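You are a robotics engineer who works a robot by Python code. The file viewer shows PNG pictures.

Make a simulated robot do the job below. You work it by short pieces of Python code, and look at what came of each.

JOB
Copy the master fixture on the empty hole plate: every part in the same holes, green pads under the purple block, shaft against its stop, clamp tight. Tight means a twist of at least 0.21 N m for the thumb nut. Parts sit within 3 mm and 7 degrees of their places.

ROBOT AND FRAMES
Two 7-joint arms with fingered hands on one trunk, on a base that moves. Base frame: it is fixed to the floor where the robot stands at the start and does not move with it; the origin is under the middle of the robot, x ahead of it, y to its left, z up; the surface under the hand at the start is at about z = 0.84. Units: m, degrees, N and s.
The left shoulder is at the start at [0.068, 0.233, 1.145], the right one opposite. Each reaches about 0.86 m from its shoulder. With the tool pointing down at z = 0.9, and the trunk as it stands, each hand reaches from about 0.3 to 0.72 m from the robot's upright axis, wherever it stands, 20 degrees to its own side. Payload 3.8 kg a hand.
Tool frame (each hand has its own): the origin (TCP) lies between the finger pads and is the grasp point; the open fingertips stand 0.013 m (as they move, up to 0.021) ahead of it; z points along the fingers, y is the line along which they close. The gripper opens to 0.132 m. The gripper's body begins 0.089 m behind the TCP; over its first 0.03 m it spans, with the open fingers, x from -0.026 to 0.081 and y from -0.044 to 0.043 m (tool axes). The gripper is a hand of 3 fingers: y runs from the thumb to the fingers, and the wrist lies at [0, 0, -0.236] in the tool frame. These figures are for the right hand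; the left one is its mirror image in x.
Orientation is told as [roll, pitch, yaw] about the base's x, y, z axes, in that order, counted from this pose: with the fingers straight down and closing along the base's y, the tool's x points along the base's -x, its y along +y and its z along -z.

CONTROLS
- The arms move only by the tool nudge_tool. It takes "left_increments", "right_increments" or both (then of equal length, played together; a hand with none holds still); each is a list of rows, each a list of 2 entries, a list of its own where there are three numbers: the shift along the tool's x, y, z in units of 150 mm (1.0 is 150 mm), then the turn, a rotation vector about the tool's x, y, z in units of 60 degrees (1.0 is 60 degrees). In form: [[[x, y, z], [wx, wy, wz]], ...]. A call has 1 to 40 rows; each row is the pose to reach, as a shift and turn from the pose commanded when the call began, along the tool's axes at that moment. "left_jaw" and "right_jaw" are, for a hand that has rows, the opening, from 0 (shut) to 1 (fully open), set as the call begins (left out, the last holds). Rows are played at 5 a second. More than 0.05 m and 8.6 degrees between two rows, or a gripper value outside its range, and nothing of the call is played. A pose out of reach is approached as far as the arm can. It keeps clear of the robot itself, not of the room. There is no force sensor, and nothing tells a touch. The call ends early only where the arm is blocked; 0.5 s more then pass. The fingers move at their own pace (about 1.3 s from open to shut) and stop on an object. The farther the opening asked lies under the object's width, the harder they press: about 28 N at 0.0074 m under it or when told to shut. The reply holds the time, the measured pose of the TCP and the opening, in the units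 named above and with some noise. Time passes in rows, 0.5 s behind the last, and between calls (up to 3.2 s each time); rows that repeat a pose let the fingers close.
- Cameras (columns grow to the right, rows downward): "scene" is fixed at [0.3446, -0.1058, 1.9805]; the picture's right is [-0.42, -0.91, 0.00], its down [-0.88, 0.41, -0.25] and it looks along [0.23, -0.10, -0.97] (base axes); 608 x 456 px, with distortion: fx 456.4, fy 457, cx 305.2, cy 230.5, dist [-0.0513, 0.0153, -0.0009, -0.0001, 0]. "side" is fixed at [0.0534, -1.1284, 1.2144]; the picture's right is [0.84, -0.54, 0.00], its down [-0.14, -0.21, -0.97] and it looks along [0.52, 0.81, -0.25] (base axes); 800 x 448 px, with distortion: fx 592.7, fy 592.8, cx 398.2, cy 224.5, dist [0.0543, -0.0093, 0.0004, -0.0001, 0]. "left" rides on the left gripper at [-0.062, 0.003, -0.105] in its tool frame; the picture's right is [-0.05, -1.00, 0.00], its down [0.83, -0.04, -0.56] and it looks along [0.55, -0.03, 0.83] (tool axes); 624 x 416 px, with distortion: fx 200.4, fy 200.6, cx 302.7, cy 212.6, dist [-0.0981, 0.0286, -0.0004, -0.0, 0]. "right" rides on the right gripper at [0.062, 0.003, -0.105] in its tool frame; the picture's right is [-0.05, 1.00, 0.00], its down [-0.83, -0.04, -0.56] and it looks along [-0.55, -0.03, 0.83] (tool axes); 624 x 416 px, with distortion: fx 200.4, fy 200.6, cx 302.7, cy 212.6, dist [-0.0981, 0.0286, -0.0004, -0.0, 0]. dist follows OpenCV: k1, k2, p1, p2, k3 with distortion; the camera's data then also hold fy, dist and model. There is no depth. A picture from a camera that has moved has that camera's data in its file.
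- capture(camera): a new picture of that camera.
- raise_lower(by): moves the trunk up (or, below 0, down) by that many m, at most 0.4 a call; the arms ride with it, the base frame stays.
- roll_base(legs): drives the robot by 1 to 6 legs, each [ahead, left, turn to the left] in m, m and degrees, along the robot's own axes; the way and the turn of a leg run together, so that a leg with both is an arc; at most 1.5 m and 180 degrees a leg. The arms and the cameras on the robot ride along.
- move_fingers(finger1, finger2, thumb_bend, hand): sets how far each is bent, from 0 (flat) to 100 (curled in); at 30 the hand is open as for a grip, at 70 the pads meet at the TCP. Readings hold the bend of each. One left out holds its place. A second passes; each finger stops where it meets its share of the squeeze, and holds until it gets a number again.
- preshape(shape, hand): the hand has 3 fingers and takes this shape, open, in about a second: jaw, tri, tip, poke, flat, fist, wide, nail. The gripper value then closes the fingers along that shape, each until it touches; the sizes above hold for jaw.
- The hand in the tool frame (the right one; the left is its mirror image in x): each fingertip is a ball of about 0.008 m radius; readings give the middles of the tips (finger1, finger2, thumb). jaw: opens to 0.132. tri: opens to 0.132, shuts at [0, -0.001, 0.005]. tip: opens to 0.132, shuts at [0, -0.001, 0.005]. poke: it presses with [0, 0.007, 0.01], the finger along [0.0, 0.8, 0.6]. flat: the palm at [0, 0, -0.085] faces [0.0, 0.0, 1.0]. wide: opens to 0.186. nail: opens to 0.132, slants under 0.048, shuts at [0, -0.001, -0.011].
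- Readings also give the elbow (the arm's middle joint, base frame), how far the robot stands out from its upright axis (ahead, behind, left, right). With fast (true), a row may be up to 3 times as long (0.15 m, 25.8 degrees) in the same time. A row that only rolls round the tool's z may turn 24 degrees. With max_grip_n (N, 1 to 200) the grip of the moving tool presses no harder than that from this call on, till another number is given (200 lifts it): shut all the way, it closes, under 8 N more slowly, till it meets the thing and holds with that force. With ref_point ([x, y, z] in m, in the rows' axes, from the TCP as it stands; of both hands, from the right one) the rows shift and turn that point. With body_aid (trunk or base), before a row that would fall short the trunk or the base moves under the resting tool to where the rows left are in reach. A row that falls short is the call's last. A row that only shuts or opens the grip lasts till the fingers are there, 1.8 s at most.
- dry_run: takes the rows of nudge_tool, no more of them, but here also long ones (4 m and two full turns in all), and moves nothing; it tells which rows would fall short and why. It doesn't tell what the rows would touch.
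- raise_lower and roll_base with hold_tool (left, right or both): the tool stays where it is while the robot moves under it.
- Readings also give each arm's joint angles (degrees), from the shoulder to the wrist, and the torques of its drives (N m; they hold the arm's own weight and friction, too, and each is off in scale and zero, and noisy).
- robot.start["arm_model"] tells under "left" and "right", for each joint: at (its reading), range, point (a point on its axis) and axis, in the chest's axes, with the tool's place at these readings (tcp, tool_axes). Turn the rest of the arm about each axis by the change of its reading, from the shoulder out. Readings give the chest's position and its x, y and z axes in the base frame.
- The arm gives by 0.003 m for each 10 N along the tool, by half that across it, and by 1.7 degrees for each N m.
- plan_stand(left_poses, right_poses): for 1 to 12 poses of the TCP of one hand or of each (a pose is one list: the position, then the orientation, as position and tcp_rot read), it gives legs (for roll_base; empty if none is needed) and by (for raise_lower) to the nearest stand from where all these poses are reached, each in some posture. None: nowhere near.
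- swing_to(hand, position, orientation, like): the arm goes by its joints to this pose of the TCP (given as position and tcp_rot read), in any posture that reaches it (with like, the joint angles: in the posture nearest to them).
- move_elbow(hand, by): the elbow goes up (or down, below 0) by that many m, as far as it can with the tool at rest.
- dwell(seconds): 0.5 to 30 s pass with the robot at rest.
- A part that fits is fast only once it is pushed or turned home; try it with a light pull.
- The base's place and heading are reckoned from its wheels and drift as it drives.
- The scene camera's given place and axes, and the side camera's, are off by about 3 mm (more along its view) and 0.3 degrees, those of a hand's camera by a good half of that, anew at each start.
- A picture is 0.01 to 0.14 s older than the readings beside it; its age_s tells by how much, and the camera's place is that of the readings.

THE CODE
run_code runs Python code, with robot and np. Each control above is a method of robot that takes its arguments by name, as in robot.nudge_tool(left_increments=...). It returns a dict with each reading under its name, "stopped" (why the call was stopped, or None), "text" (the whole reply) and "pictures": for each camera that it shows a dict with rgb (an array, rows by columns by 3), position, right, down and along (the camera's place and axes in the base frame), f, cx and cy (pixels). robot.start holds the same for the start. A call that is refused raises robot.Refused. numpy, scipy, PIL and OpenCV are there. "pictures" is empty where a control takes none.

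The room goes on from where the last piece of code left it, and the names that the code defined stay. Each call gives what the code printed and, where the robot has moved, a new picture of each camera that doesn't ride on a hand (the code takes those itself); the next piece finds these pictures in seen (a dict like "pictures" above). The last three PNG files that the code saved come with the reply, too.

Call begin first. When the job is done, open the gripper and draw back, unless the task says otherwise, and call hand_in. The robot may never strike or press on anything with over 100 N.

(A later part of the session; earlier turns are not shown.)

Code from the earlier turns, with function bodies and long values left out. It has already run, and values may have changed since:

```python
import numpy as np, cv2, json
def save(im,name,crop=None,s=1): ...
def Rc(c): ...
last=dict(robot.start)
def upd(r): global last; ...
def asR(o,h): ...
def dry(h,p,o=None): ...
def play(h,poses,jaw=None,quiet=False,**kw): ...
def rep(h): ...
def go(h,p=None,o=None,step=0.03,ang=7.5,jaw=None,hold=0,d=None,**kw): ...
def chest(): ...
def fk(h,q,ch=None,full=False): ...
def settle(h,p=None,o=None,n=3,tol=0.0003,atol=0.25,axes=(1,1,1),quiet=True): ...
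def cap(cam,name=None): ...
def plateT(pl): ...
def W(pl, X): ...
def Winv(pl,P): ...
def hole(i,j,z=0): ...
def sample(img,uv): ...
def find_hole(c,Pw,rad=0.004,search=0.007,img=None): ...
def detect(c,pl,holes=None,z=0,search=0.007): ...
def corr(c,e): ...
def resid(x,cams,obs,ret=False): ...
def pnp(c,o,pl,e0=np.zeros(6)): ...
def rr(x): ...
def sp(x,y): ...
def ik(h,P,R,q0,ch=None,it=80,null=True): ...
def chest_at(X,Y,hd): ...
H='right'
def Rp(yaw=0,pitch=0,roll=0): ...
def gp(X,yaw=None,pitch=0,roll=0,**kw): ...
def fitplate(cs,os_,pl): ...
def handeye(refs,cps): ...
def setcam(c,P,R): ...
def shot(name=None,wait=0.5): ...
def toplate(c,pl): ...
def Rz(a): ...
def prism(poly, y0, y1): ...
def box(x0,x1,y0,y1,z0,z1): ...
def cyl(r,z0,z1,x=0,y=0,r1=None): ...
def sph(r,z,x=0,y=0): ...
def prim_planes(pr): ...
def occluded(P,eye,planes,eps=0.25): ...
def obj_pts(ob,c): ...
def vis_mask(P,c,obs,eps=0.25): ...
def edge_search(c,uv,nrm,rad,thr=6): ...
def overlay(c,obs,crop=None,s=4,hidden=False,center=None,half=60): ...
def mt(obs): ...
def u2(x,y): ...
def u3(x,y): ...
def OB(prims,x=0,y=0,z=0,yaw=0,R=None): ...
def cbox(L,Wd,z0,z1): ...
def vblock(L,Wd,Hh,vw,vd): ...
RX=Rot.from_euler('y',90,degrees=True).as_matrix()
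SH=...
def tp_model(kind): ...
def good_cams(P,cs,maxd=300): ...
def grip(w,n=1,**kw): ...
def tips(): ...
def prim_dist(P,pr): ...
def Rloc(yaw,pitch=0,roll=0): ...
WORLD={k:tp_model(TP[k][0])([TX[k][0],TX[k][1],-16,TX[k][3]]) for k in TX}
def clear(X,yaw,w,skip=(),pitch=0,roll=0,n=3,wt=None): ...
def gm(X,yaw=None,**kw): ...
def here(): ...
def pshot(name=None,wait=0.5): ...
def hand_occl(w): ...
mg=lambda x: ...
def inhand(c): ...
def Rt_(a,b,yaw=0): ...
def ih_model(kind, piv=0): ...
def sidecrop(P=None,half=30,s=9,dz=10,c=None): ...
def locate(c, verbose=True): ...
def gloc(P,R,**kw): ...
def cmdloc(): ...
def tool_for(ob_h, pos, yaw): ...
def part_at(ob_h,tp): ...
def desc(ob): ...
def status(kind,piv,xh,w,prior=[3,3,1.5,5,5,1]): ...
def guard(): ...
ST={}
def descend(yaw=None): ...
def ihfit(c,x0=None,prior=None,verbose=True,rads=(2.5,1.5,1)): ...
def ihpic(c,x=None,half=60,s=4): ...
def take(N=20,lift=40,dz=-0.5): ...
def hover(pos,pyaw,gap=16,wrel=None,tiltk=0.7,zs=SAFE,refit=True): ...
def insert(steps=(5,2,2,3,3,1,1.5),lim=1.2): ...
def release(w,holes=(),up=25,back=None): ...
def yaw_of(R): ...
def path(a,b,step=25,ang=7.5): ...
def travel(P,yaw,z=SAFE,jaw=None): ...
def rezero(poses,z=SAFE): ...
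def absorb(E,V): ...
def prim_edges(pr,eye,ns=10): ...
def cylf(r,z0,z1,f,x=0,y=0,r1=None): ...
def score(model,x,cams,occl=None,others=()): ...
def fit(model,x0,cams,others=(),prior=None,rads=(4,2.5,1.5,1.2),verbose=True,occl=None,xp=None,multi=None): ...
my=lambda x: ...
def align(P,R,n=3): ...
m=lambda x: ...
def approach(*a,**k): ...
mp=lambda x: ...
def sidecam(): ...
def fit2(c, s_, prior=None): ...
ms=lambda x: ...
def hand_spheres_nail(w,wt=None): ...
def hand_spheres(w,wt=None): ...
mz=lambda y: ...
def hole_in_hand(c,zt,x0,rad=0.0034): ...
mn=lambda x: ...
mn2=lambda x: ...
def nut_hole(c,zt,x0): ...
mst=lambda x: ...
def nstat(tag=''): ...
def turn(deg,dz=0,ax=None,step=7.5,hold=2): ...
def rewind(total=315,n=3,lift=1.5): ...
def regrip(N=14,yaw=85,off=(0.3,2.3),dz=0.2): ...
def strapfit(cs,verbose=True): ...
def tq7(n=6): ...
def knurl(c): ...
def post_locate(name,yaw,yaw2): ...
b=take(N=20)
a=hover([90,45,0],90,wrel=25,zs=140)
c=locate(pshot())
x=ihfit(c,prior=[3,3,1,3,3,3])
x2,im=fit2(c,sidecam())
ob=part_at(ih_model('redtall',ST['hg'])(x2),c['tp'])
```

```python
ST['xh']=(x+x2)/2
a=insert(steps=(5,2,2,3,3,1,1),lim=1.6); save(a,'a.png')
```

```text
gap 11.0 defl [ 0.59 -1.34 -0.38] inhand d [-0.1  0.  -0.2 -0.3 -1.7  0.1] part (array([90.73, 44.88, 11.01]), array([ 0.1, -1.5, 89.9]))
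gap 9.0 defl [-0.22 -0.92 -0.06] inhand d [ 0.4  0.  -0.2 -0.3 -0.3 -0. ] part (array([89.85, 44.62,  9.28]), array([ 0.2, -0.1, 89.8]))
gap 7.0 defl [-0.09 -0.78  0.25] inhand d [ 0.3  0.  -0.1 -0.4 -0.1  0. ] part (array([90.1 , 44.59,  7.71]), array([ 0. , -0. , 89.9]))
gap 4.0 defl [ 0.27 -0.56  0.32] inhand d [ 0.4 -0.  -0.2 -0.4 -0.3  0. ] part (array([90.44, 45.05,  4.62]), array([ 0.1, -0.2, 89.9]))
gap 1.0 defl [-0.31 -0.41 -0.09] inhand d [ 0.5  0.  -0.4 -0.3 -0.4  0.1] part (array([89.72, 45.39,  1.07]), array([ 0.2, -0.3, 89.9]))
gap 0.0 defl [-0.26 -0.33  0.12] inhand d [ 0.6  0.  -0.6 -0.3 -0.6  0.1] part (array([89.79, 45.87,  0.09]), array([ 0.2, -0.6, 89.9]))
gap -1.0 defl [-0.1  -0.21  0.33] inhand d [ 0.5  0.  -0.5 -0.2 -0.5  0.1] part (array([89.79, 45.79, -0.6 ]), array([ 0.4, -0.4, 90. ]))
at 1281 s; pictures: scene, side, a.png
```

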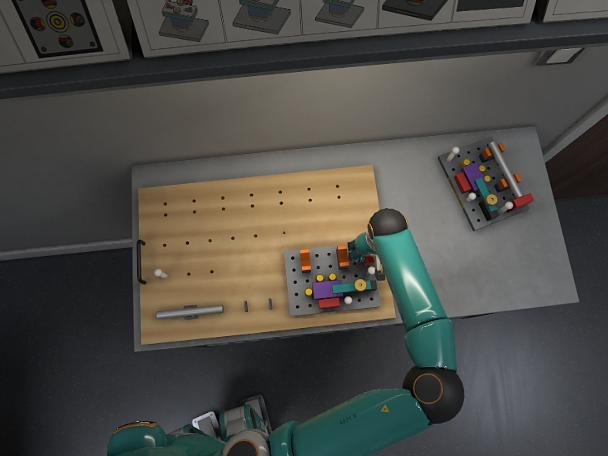

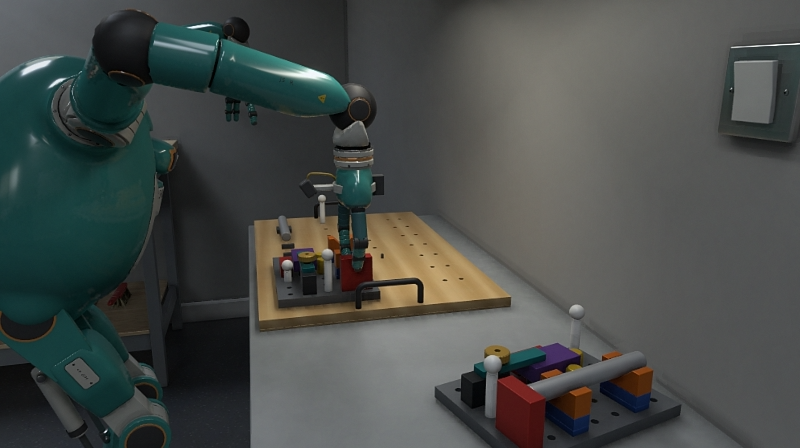

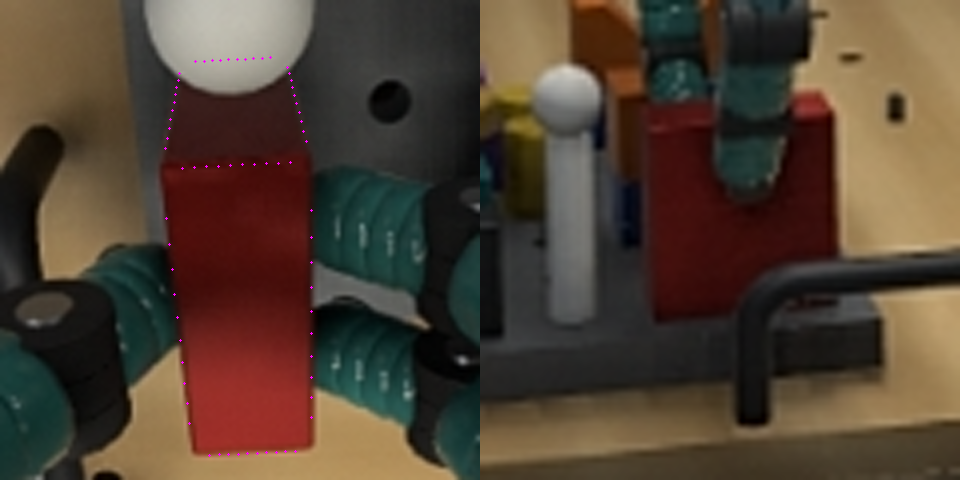

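```python
a=insert(steps=(0.8,),lim=1.6); b=release(26,[(6,3),(6,4)],up=35); save(b,'a.png')
```

```text
gap -1.8 defl [-0.19 -0.02  0.68] inhand d [ 0.4  0.2 -0.2 -0.1 -0.   0.2] part (array([89.49, 45.56, -0.75]), array([ 0.5, -0.1, 90.1]))
open 0.0247
locate n 8 mad 0.02 true [90.29 44.03 84.54] true-cmd [ 0.16 -0.67  0.34] [ 0.34 -0.14 -0.13]
[89.74 45.01 -0.15 90.53] n 63 mad 0.19 inl 0.90
at 1286 s; pictures: scene, side, a.png
```

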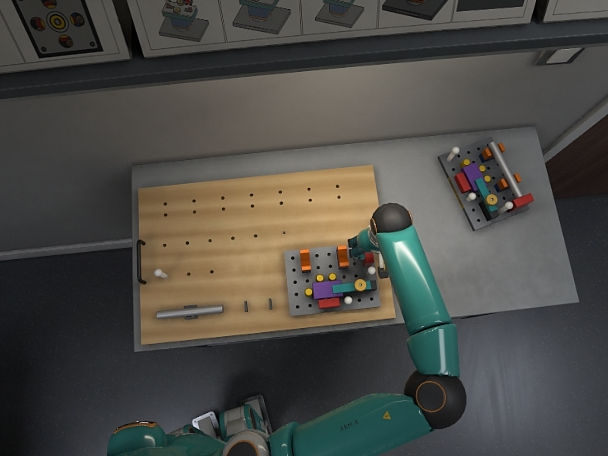

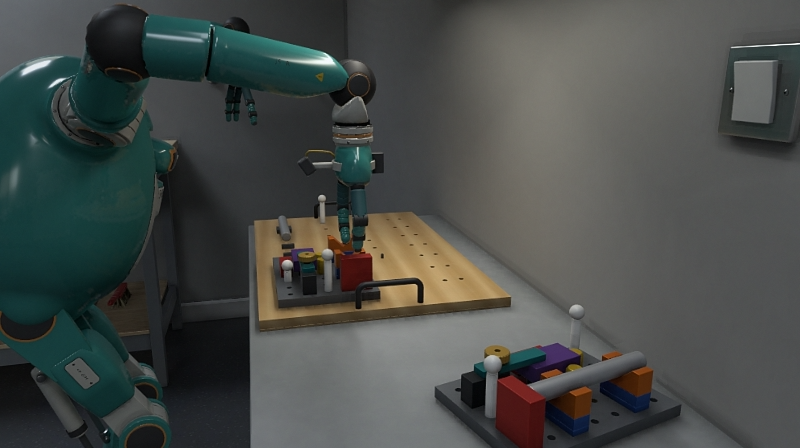

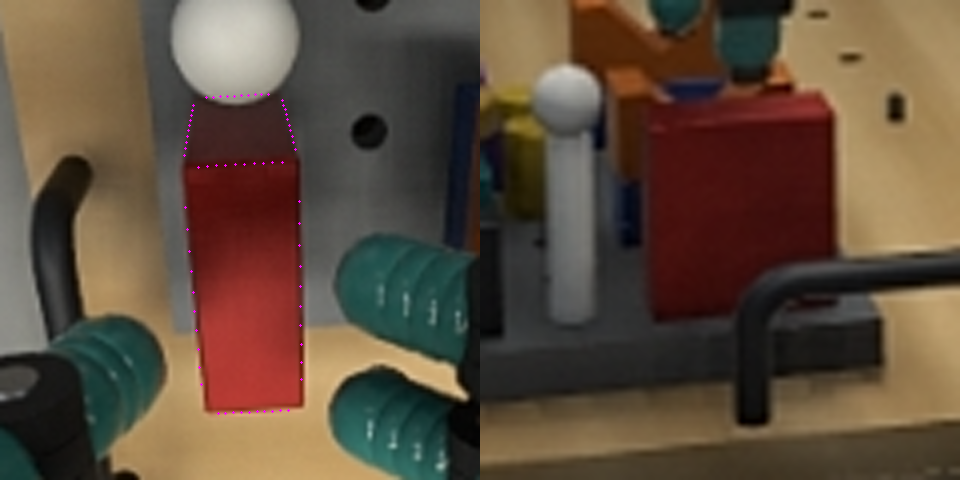

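```python
go(H,d=[0,0,0.035],quiet=True)
print([(p[0],)+tuple(np.round(np.ptp(p[1],axis=0),1)) + (round(p[1][:,2].min(),1),) if p[0]=='poly' else p for p in SH['tall']])
print(clear([-410.5,49.7,47],-90,35,skip=['tB']),clear([-90,-60,64],-90,30))
SHT=list(SH['tall'])
```

```text
[('cyl', array([ 0.,  0.,  0., 53.,  6.,  6.,  5.])), ('sph', array([ 0. ,  0. , 60. ,  9.4]))]
[(27.5, 'handleL'), (50.5, 'tray'), (68.2, 'shaft')] [(26.9, 'y3'), (32.5, 'purple'), (45.3, 'orangeL')]
at 1287 s; pictures: scene, side
```

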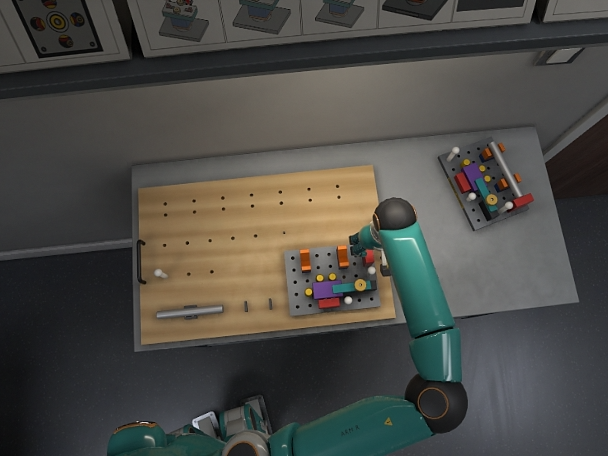

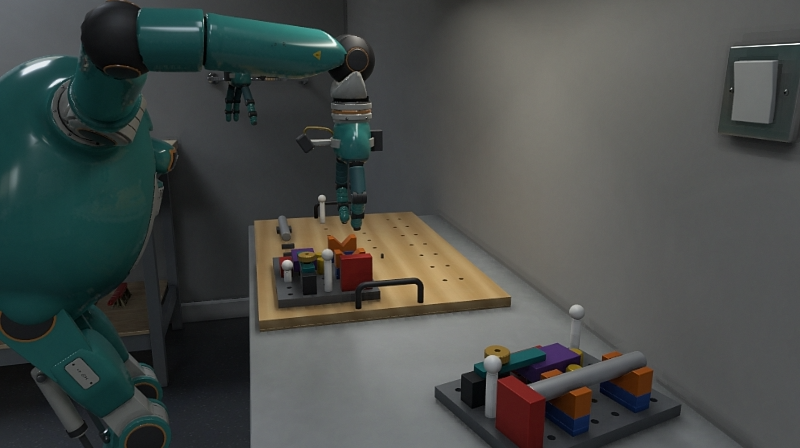

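```python
print(clear([-410.5,49.7,47],0,35,skip=['tB']),clear([-90,-60,64],0,30))
a=post_locate('tB',0,-90); save(a,'a.png'); print(ST['x'],ST['z'],ST['ztray'])
```

```text
[(18.7, 'handleL'), (50.5, 'tray'), (80.7, 'shaft')] [(26.8, 'purple'), (31.5, 'y3'), (38.4, 'redlow')]
clear [(27.8, 'handleL'), (50.9, 'tray'), (66.5, 'shaft')] own [(6.9, 'tB')]
[-409.84   49.  ] n 63 mad 0.09 inl 0.94
score 0.56
[-409.94   49.03   60.61   -0.16   -0.04] n 122 mad 0.09 inl 0.96
[-410.1037   48.9886] 48.01261284553549 -15.887387154464506
at 1297 s; pictures: scene, side, a.png
```

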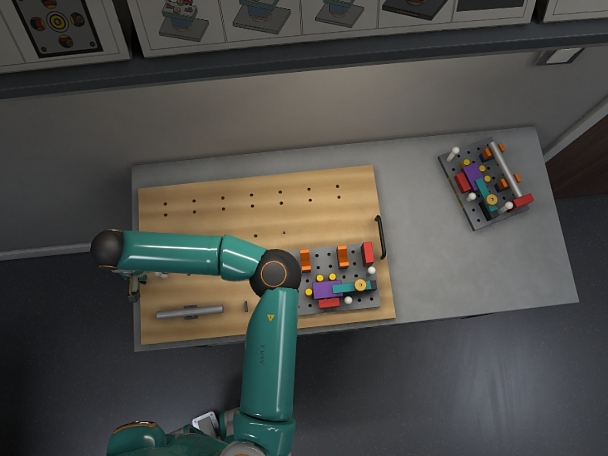

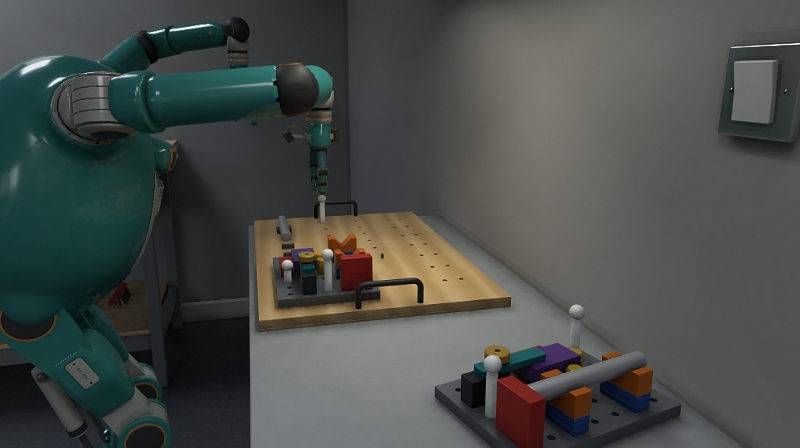

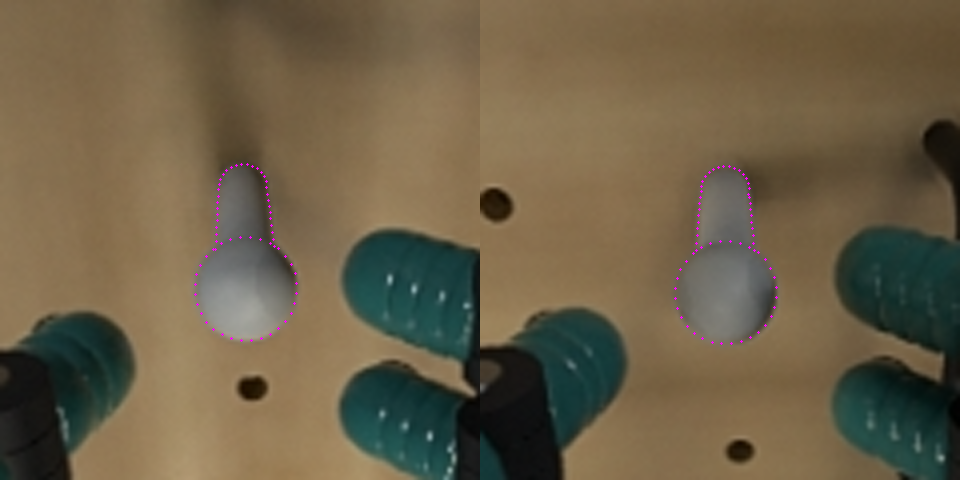

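```python
a=descend(); b=take(N=16,dz=0); save(np.hstack([a,b,sidecrop(here()-[0,0,30],half=40,s=6,dz=0)]),'a.png')
```

```text
[-410.36   49.07] n 31 mad 0.07 inl 1.00
before grip [  0.08   2.86 -63.9    0.     0.     0.  ]
open 0.0097 [68.0, 67.0, 67.0]
[  1.07   3.01 -63.89  -0.46   0.3   -0.  ] n 47 mad 0.17 inl 0.89
open 0.0097 [68.0, 67.0, 67.0]
at 1305 s; pictures: scene, side, a.png
```

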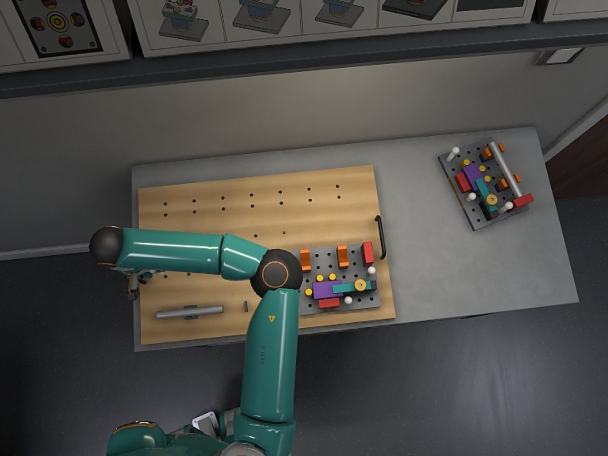

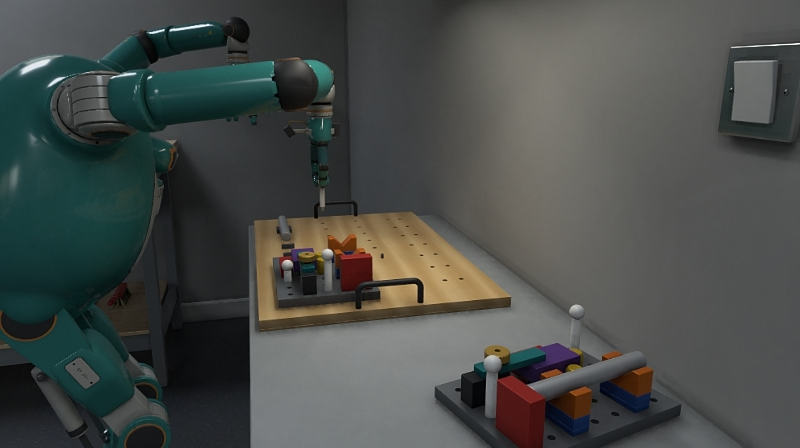

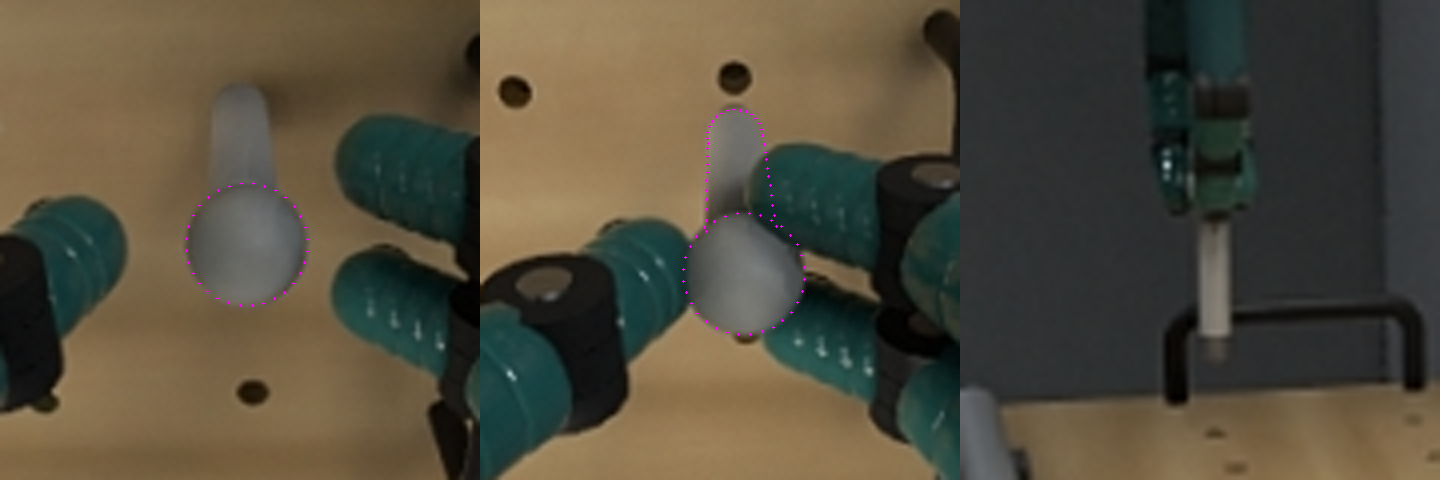

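```python
SH['tall']=SHT+[cylf(3.9,-9,0,5)]
a=hover([-90,-60,0],90,wrel=25,zs=130)
x2,im=fit2(ST['c'],sidecam()); save(np.hstack([a,im]),'a.png')
```

```text
tool yaw -0.0 clear closed [(30.3, 'purple'), (32.9, 'y3'), (41.9, 'redlow')] open [(26.1, 'purple'), (31.8, 'y3'), (37.2, 'redlow')]
[  1.55   2.97 -63.9   -0.25   0.44   0.  ] n 56 mad 0.25 inl 0.84
aligned: err [0.11 0.02 0.61] [ 0.11 -0.09  0.06] mean off [ 0.04 -0.22  0.33] sd [0.07 0.03 0.59]
part (array([-89.81, -59.84,  16.61]), array([-0.2,  0. , 90.1]))
[  0.76   2.92 -62.86  -0.26   0.19   0.  ] n 125 mad 0.23 inl 0.76
two-view part (array([-89.83, -60.2 ,  17.64]), array([-0.1, -0.2, 90.1])) pin tip [-89.81 -60.17   7.64]
at 1314 s; pictures: scene, side, a.png
```

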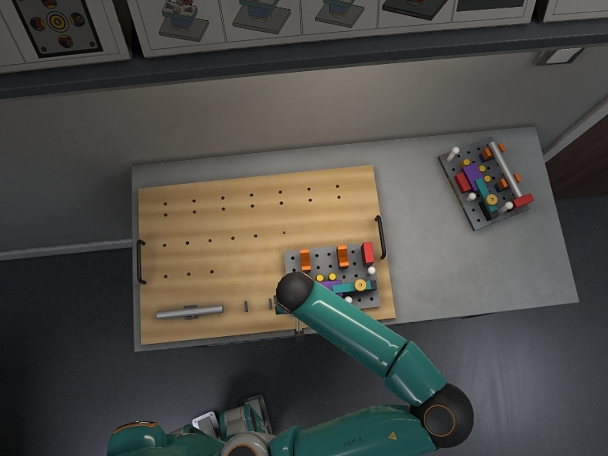

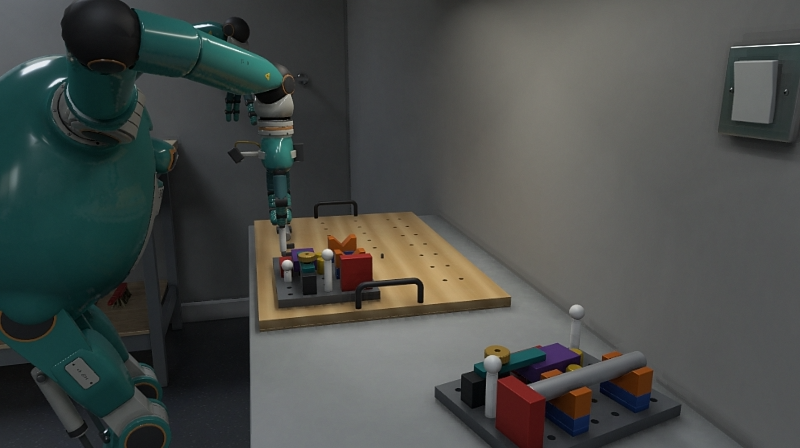

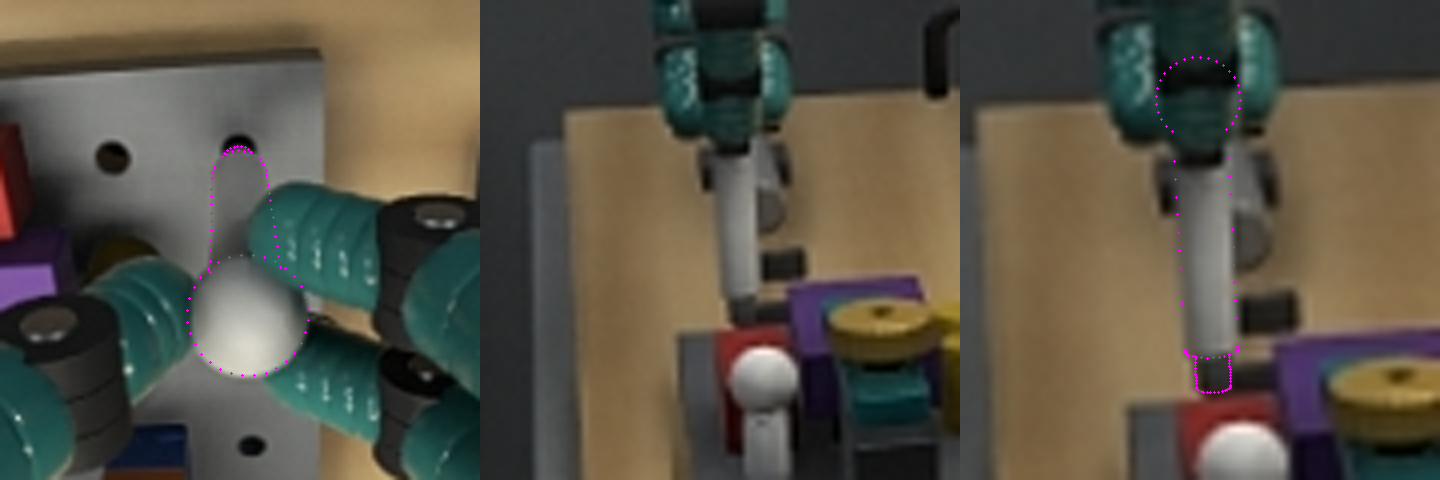

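```python
SH['tall']=SHT
a=insert(steps=(5,2,2,3,3,1,1),lim=1.8); save(a,'a.png')
```

```text
gap 11.0 defl [ 0.21 -0.04  0.82] inhand d [ 0.4  0.  -0.2  0.2  0.4  0. ] part (array([-89.94, -59.79,  11.33]), array([-0. ,  0.5, 90. ]))
gap 9.0 defl [ 0.26 -0.01  0.69] inhand d [ 0.4  0.  -0.1  0.2  0.2  0. ] part (array([-89.92, -59.63,   9.24]), array([ 0. ,  0.3, 90. ]))
gap 7.0 defl [ 0.41 -0.04  0.1 ] inhand d [ 0.4 -0.  -0.1  0.4  0.   0. ] part (array([-90.  , -59.2 ,   6.65]), array([ 0.2, -0.1, 90.1]))
gap 4.0 defl [-0.25  0.22 -0.13] inhand d [ 0.3 -0.  -0.1  0.4  0.   0. ] part (array([-90.6 , -59.01,   3.47]), array([ 0.2, -0.1, 90.1]))
gap 1.0 defl [-0.33  0.32 -0.09] inhand d [ 0.4 -0.  -0.1  0.4 -0.1  0. ] part (array([-90.69, -59.06,   0.49]), array([ 0.2,  0.1, 90. ]))
gap 0.0 defl [-0.32  0.36  1.08] inhand d [ 0.5  0.  -0.1  0.2  0.1  0. ] part (array([-90.59, -59.05,   0.67]), array([ 0.1,  0.2, 90. ]))
gap -1.0 defl [-0.28  0.28  0.98] inhand d [ 0.4 -0.  -0.1  0.3 -0.1  0. ] part (array([-90.57, -59.  ,  -0.45]), array([ 0.1, -0. , 90. ]))
at 1321 s; pictures: scene, side, a.png
```

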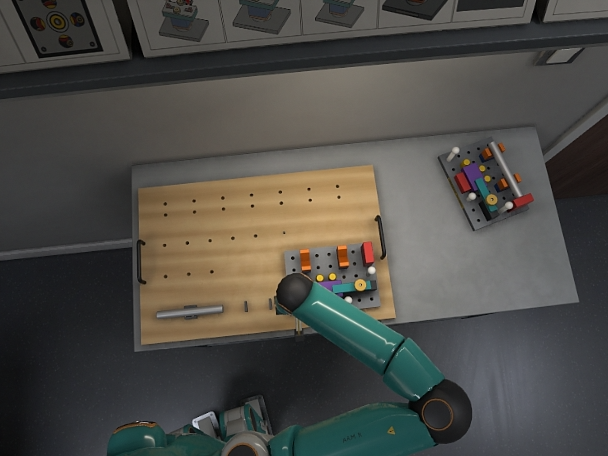

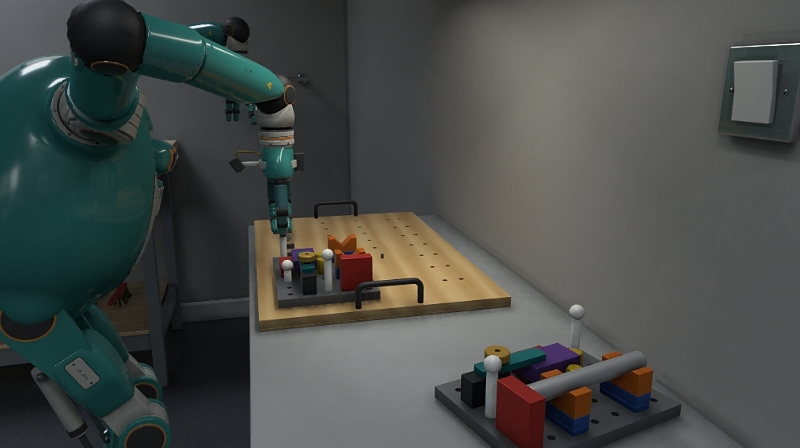

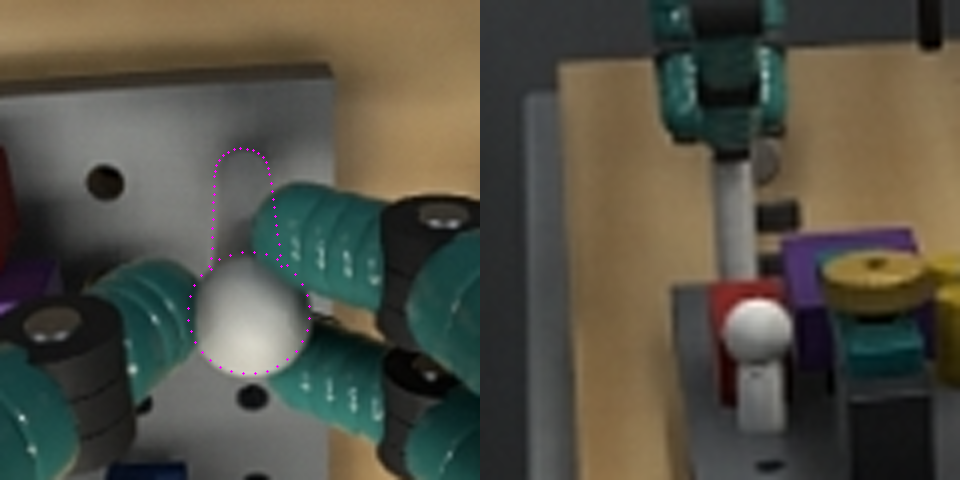

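```python
a=insert(steps=(0.7,),lim=1.8); b=release(25,[(0,0)],up=30); save(b,'a.png')
```

```text
gap -1.7 defl [-0.34  0.25  1.05] inhand d [ 0.5 -0.  -0.1  0.2 -0.   0. ] part (array([-90.55, -59.  ,  -1.11]), array([ 0.1,  0.1, 90.1]))
open 0.0248
locate n 7 mad 0.02 true [-87.85 -61.38  92.63] true-cmd [-0.69 -0.41  0.04] [0.35 0.07 0.04]
[-90.31 -60.39   1.36  90.02] n 56 mad 0.15 inl 0.91
at 1326 s; pictures: scene, side, a.png
```

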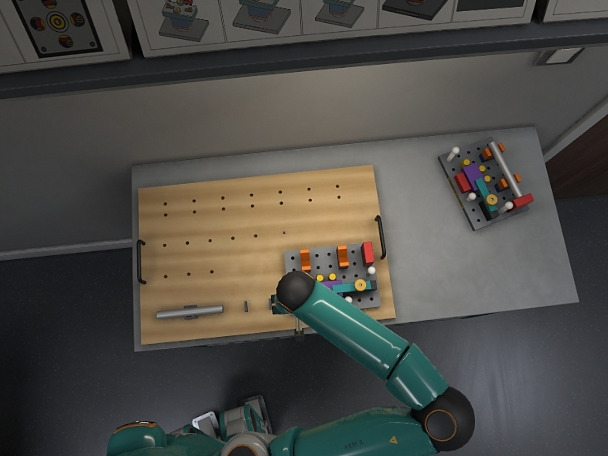

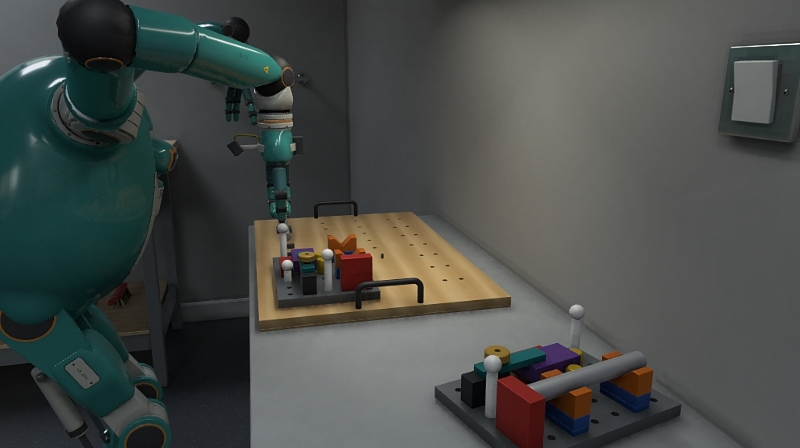

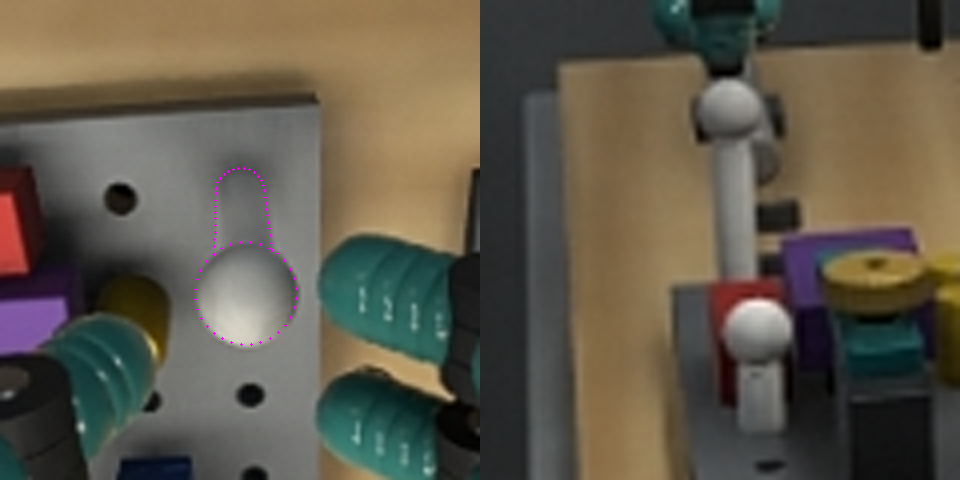

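```python
go(H,d=[0,0,0.03],quiet=True)
print(WORLD['shaft'])
travel([-350,-48,60],0,z=120,jaw=40/132); guard(); cs1=pshot()
travel([-350,-48,60],-90,z=60); guard(); cs2=pshot()
save(np.vstack([cv2.resize(c['rgb'],None,fx=2,fy=2,interpolation=cv2.INTER_CUBIC)[100:700] for c in (cs1,cs2)]),'a.png')
```

```text
([('cyl', array([  0.,   0., -80.,  80.,  10.,  10.]))], array([-350.,  -48.,   -6.]), array([[ 0.,  0.,  1.],
       [ 0.,  1.,  0.],
       [-1.,  0.,  0.]]))
at 1335 s; pictures: scene, side, a.png
```

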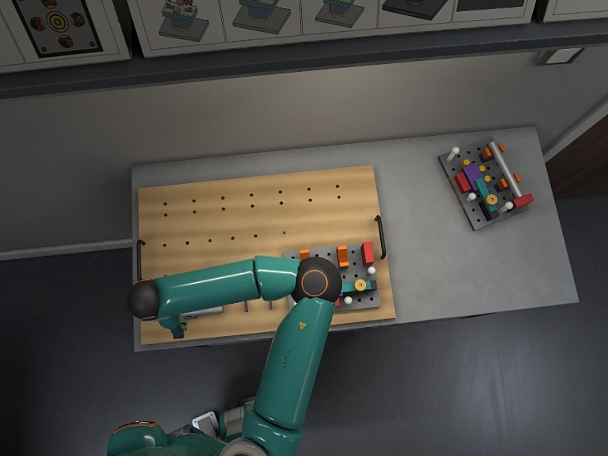

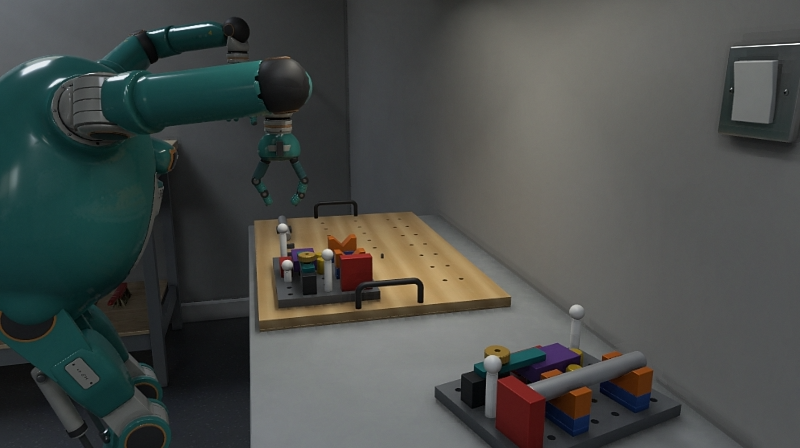

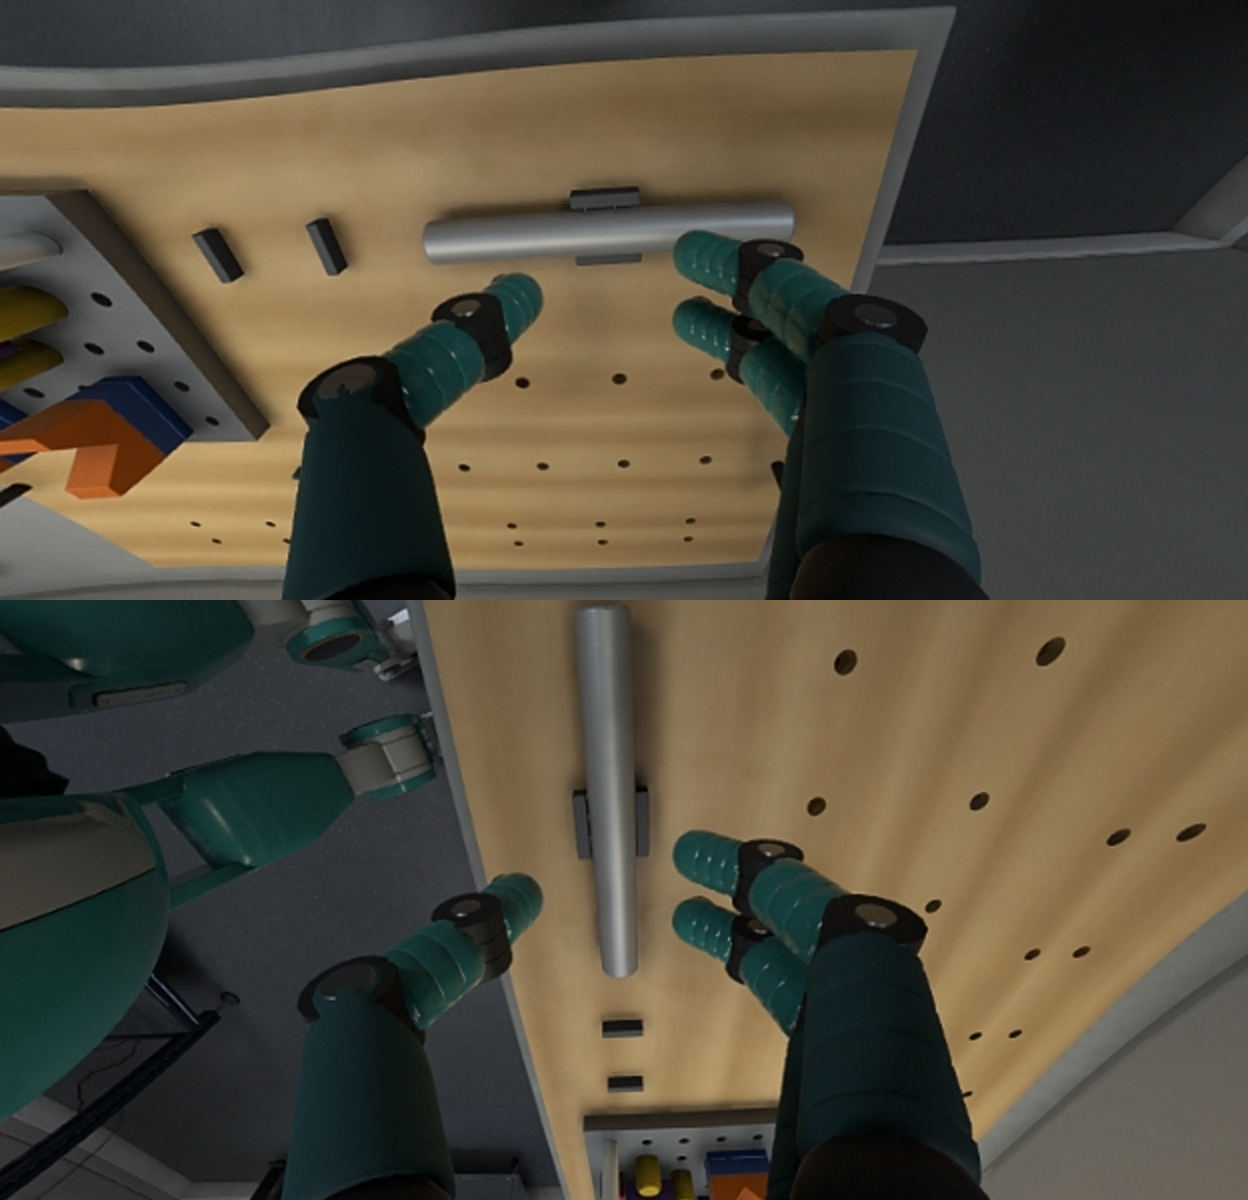

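```python
msh=lambda x:OB([cyl(x[5],-x[4]/2,x[4]/2)],x[0],x[1],x[2],R=Rz(x[3])@RX)
xs=fit(msh,[-350,-48,-6,0,160,10],[cs1,cs2],rads=(4,2.5,1.5,1.2),occl=hand_occl(40))
mr=lambda x:OB([box(-x[2]/2,x[2]/2,x[3],x[4],0,x[5]),box(-x[2]/2,x[2]/2,-x[4],-x[3],0,x[5])],x[0],x[1],-16)
xr=fit(mr,[xs[0],xs[1],30,10.5,15,8],[cs1,cs2],rads=(3,2,1.2,1),occl=hand_occl(40),others=[msh(xs)])
save(np.vstack([np.hstack([overlay(c,[msh(xs),mr(xr)],center=xs[:3],half=120,s=3),overlay(c,[msh(xs),mr(xr)],center=xs[:3],half=36,s=10)]) for c in (cs1,cs2)]),'a.png')
```

```text
[-349.54  -45.45   -6.97    0.21  159.42    9.83] n 87 mad 0.23 inl 0.86
[-349.54  -46.04   29.84    9.58   16.42    9.24] n 248 mad 0.18 inl 0.88
at 1335 s; pictures: a.png
```

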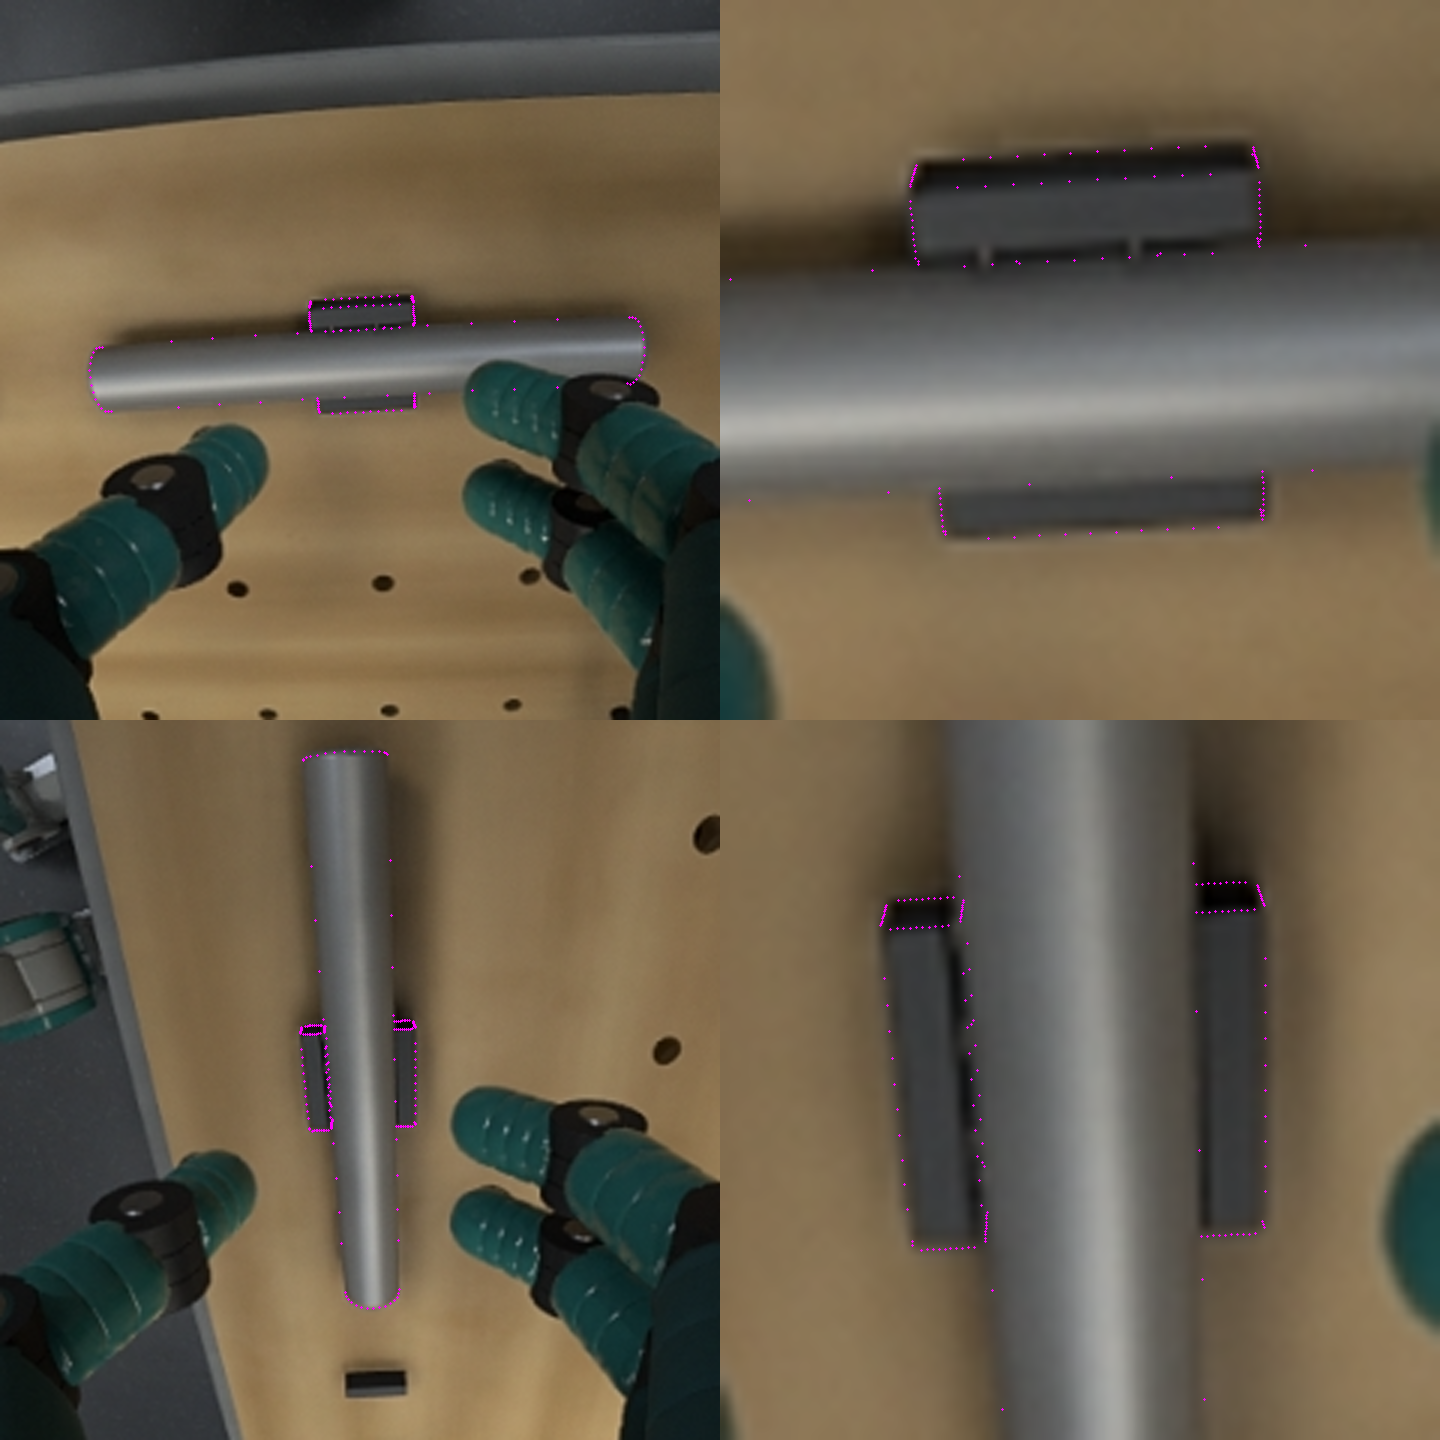

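```python
WORLD['shaft']=msh(xs); WORLD['rails']=mr(xr)
print(clear([-390.5,-45.9,-1.2],-90,35,n=4),clear([-422.5,-45.9,-1.2],-90,35,n=4))
gm([-390.5,-45.9,30],-90,quiet=True); grip(0.032,3); c=pshot()
m2=lambda x:OB([cyl(9.85,-79.7,79.7)],x[0],x[1],-6.9,R=Rz(x[2])@RX)
x=fit(m2,[xs[0],xs[1],xs[3]],[c],rads=(2,1.2,1),occl=hand_occl(32))
gm([-390.5,x[1]+np.radians(x[2])*(-390.5-x[0])-0.3,-1.2],-90,step=0.004,hold=1,quiet=True); guard(); c=pshot()
x=fit(m2,x,[c],rads=(2,1.2,1),occl=hand_occl(32)); print(here(),last[H+'_opening'])
save(np.hstack([overlay(c,[m2(x),mr(xr)],center=[-385,-45,-6],half=80,s=3),sidecrop(here(),half=40,s=6,dz=0)]),'a.png')
```

```text
[(2.3, 'tray'), (7.1, 'shaft'), (8.7, 'rails'), (40.0, 'handleL')] [(2.3, 'tray'), (7.2, 'shaft'), (12.1, 'handleL'), (38.9, 'rails')]
[-349.6   -45.33    0.21] n 51 mad 0.25 inl 0.88
[-349.25  -45.41    0.19] n 49 mad 0.17 inl 0.88
[-390.5     -45.7835   -1.2   ] 0.0318
at 1340 s; pictures: scene, side, a.png
```

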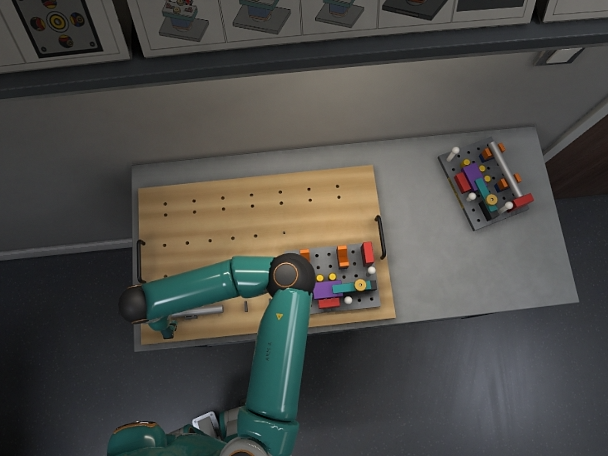

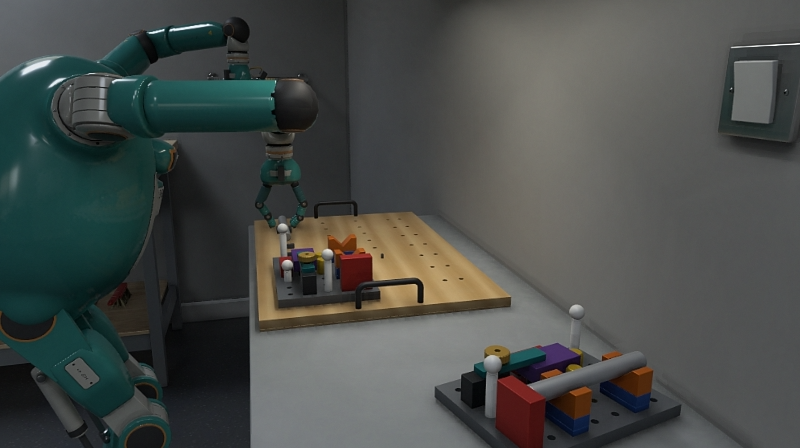

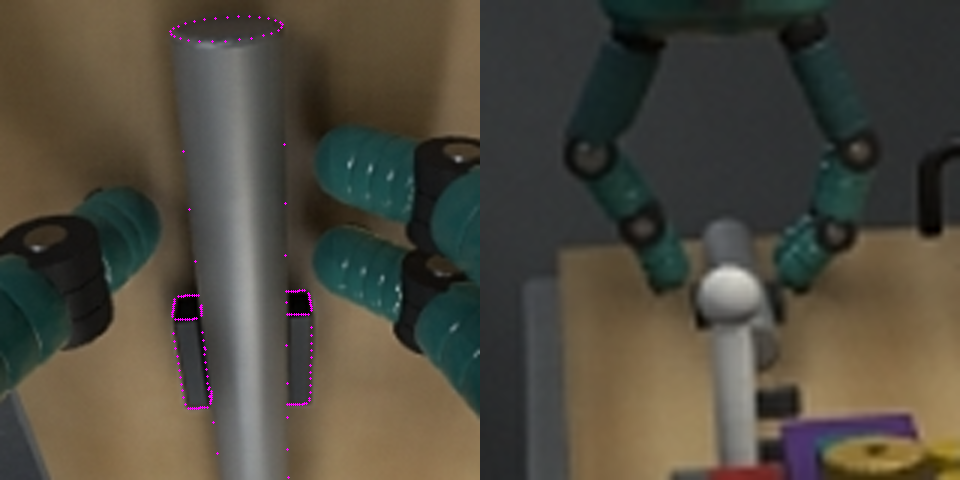

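```python
P0=here().copy()
grip(0,2,max_grip_n=12); upd(robot.dwell(seconds=0.5)); print(last[H+'_opening'],last[H+'_bend'])
gm(P0+[-32,-0.1,0.3],-90,step=0.003,hold=2,quiet=True); guard(); c=pshot()
x=fit(m2,x+[-32,0,0],[c],rads=(3,2,1.2,1),occl=hand_occl(22)); print(here(),last[H+'_opening'])
save(np.hstack([overlay(c,[m2(x),mr(xr)],center=[-410,-45,-6],half=80,s=3),sidecrop(here(),half=40,s=6,dz=0)]),'a.png')
```

```text
0.0165 [65.0, 65.0, 65.0]
[-381.05  -45.81   -0.83] n 46 mad 0.23 inl 0.98
[-422.5     -45.8835   -0.9   ] 0.0165
at 1345 s; pictures: scene, side, a.png
```

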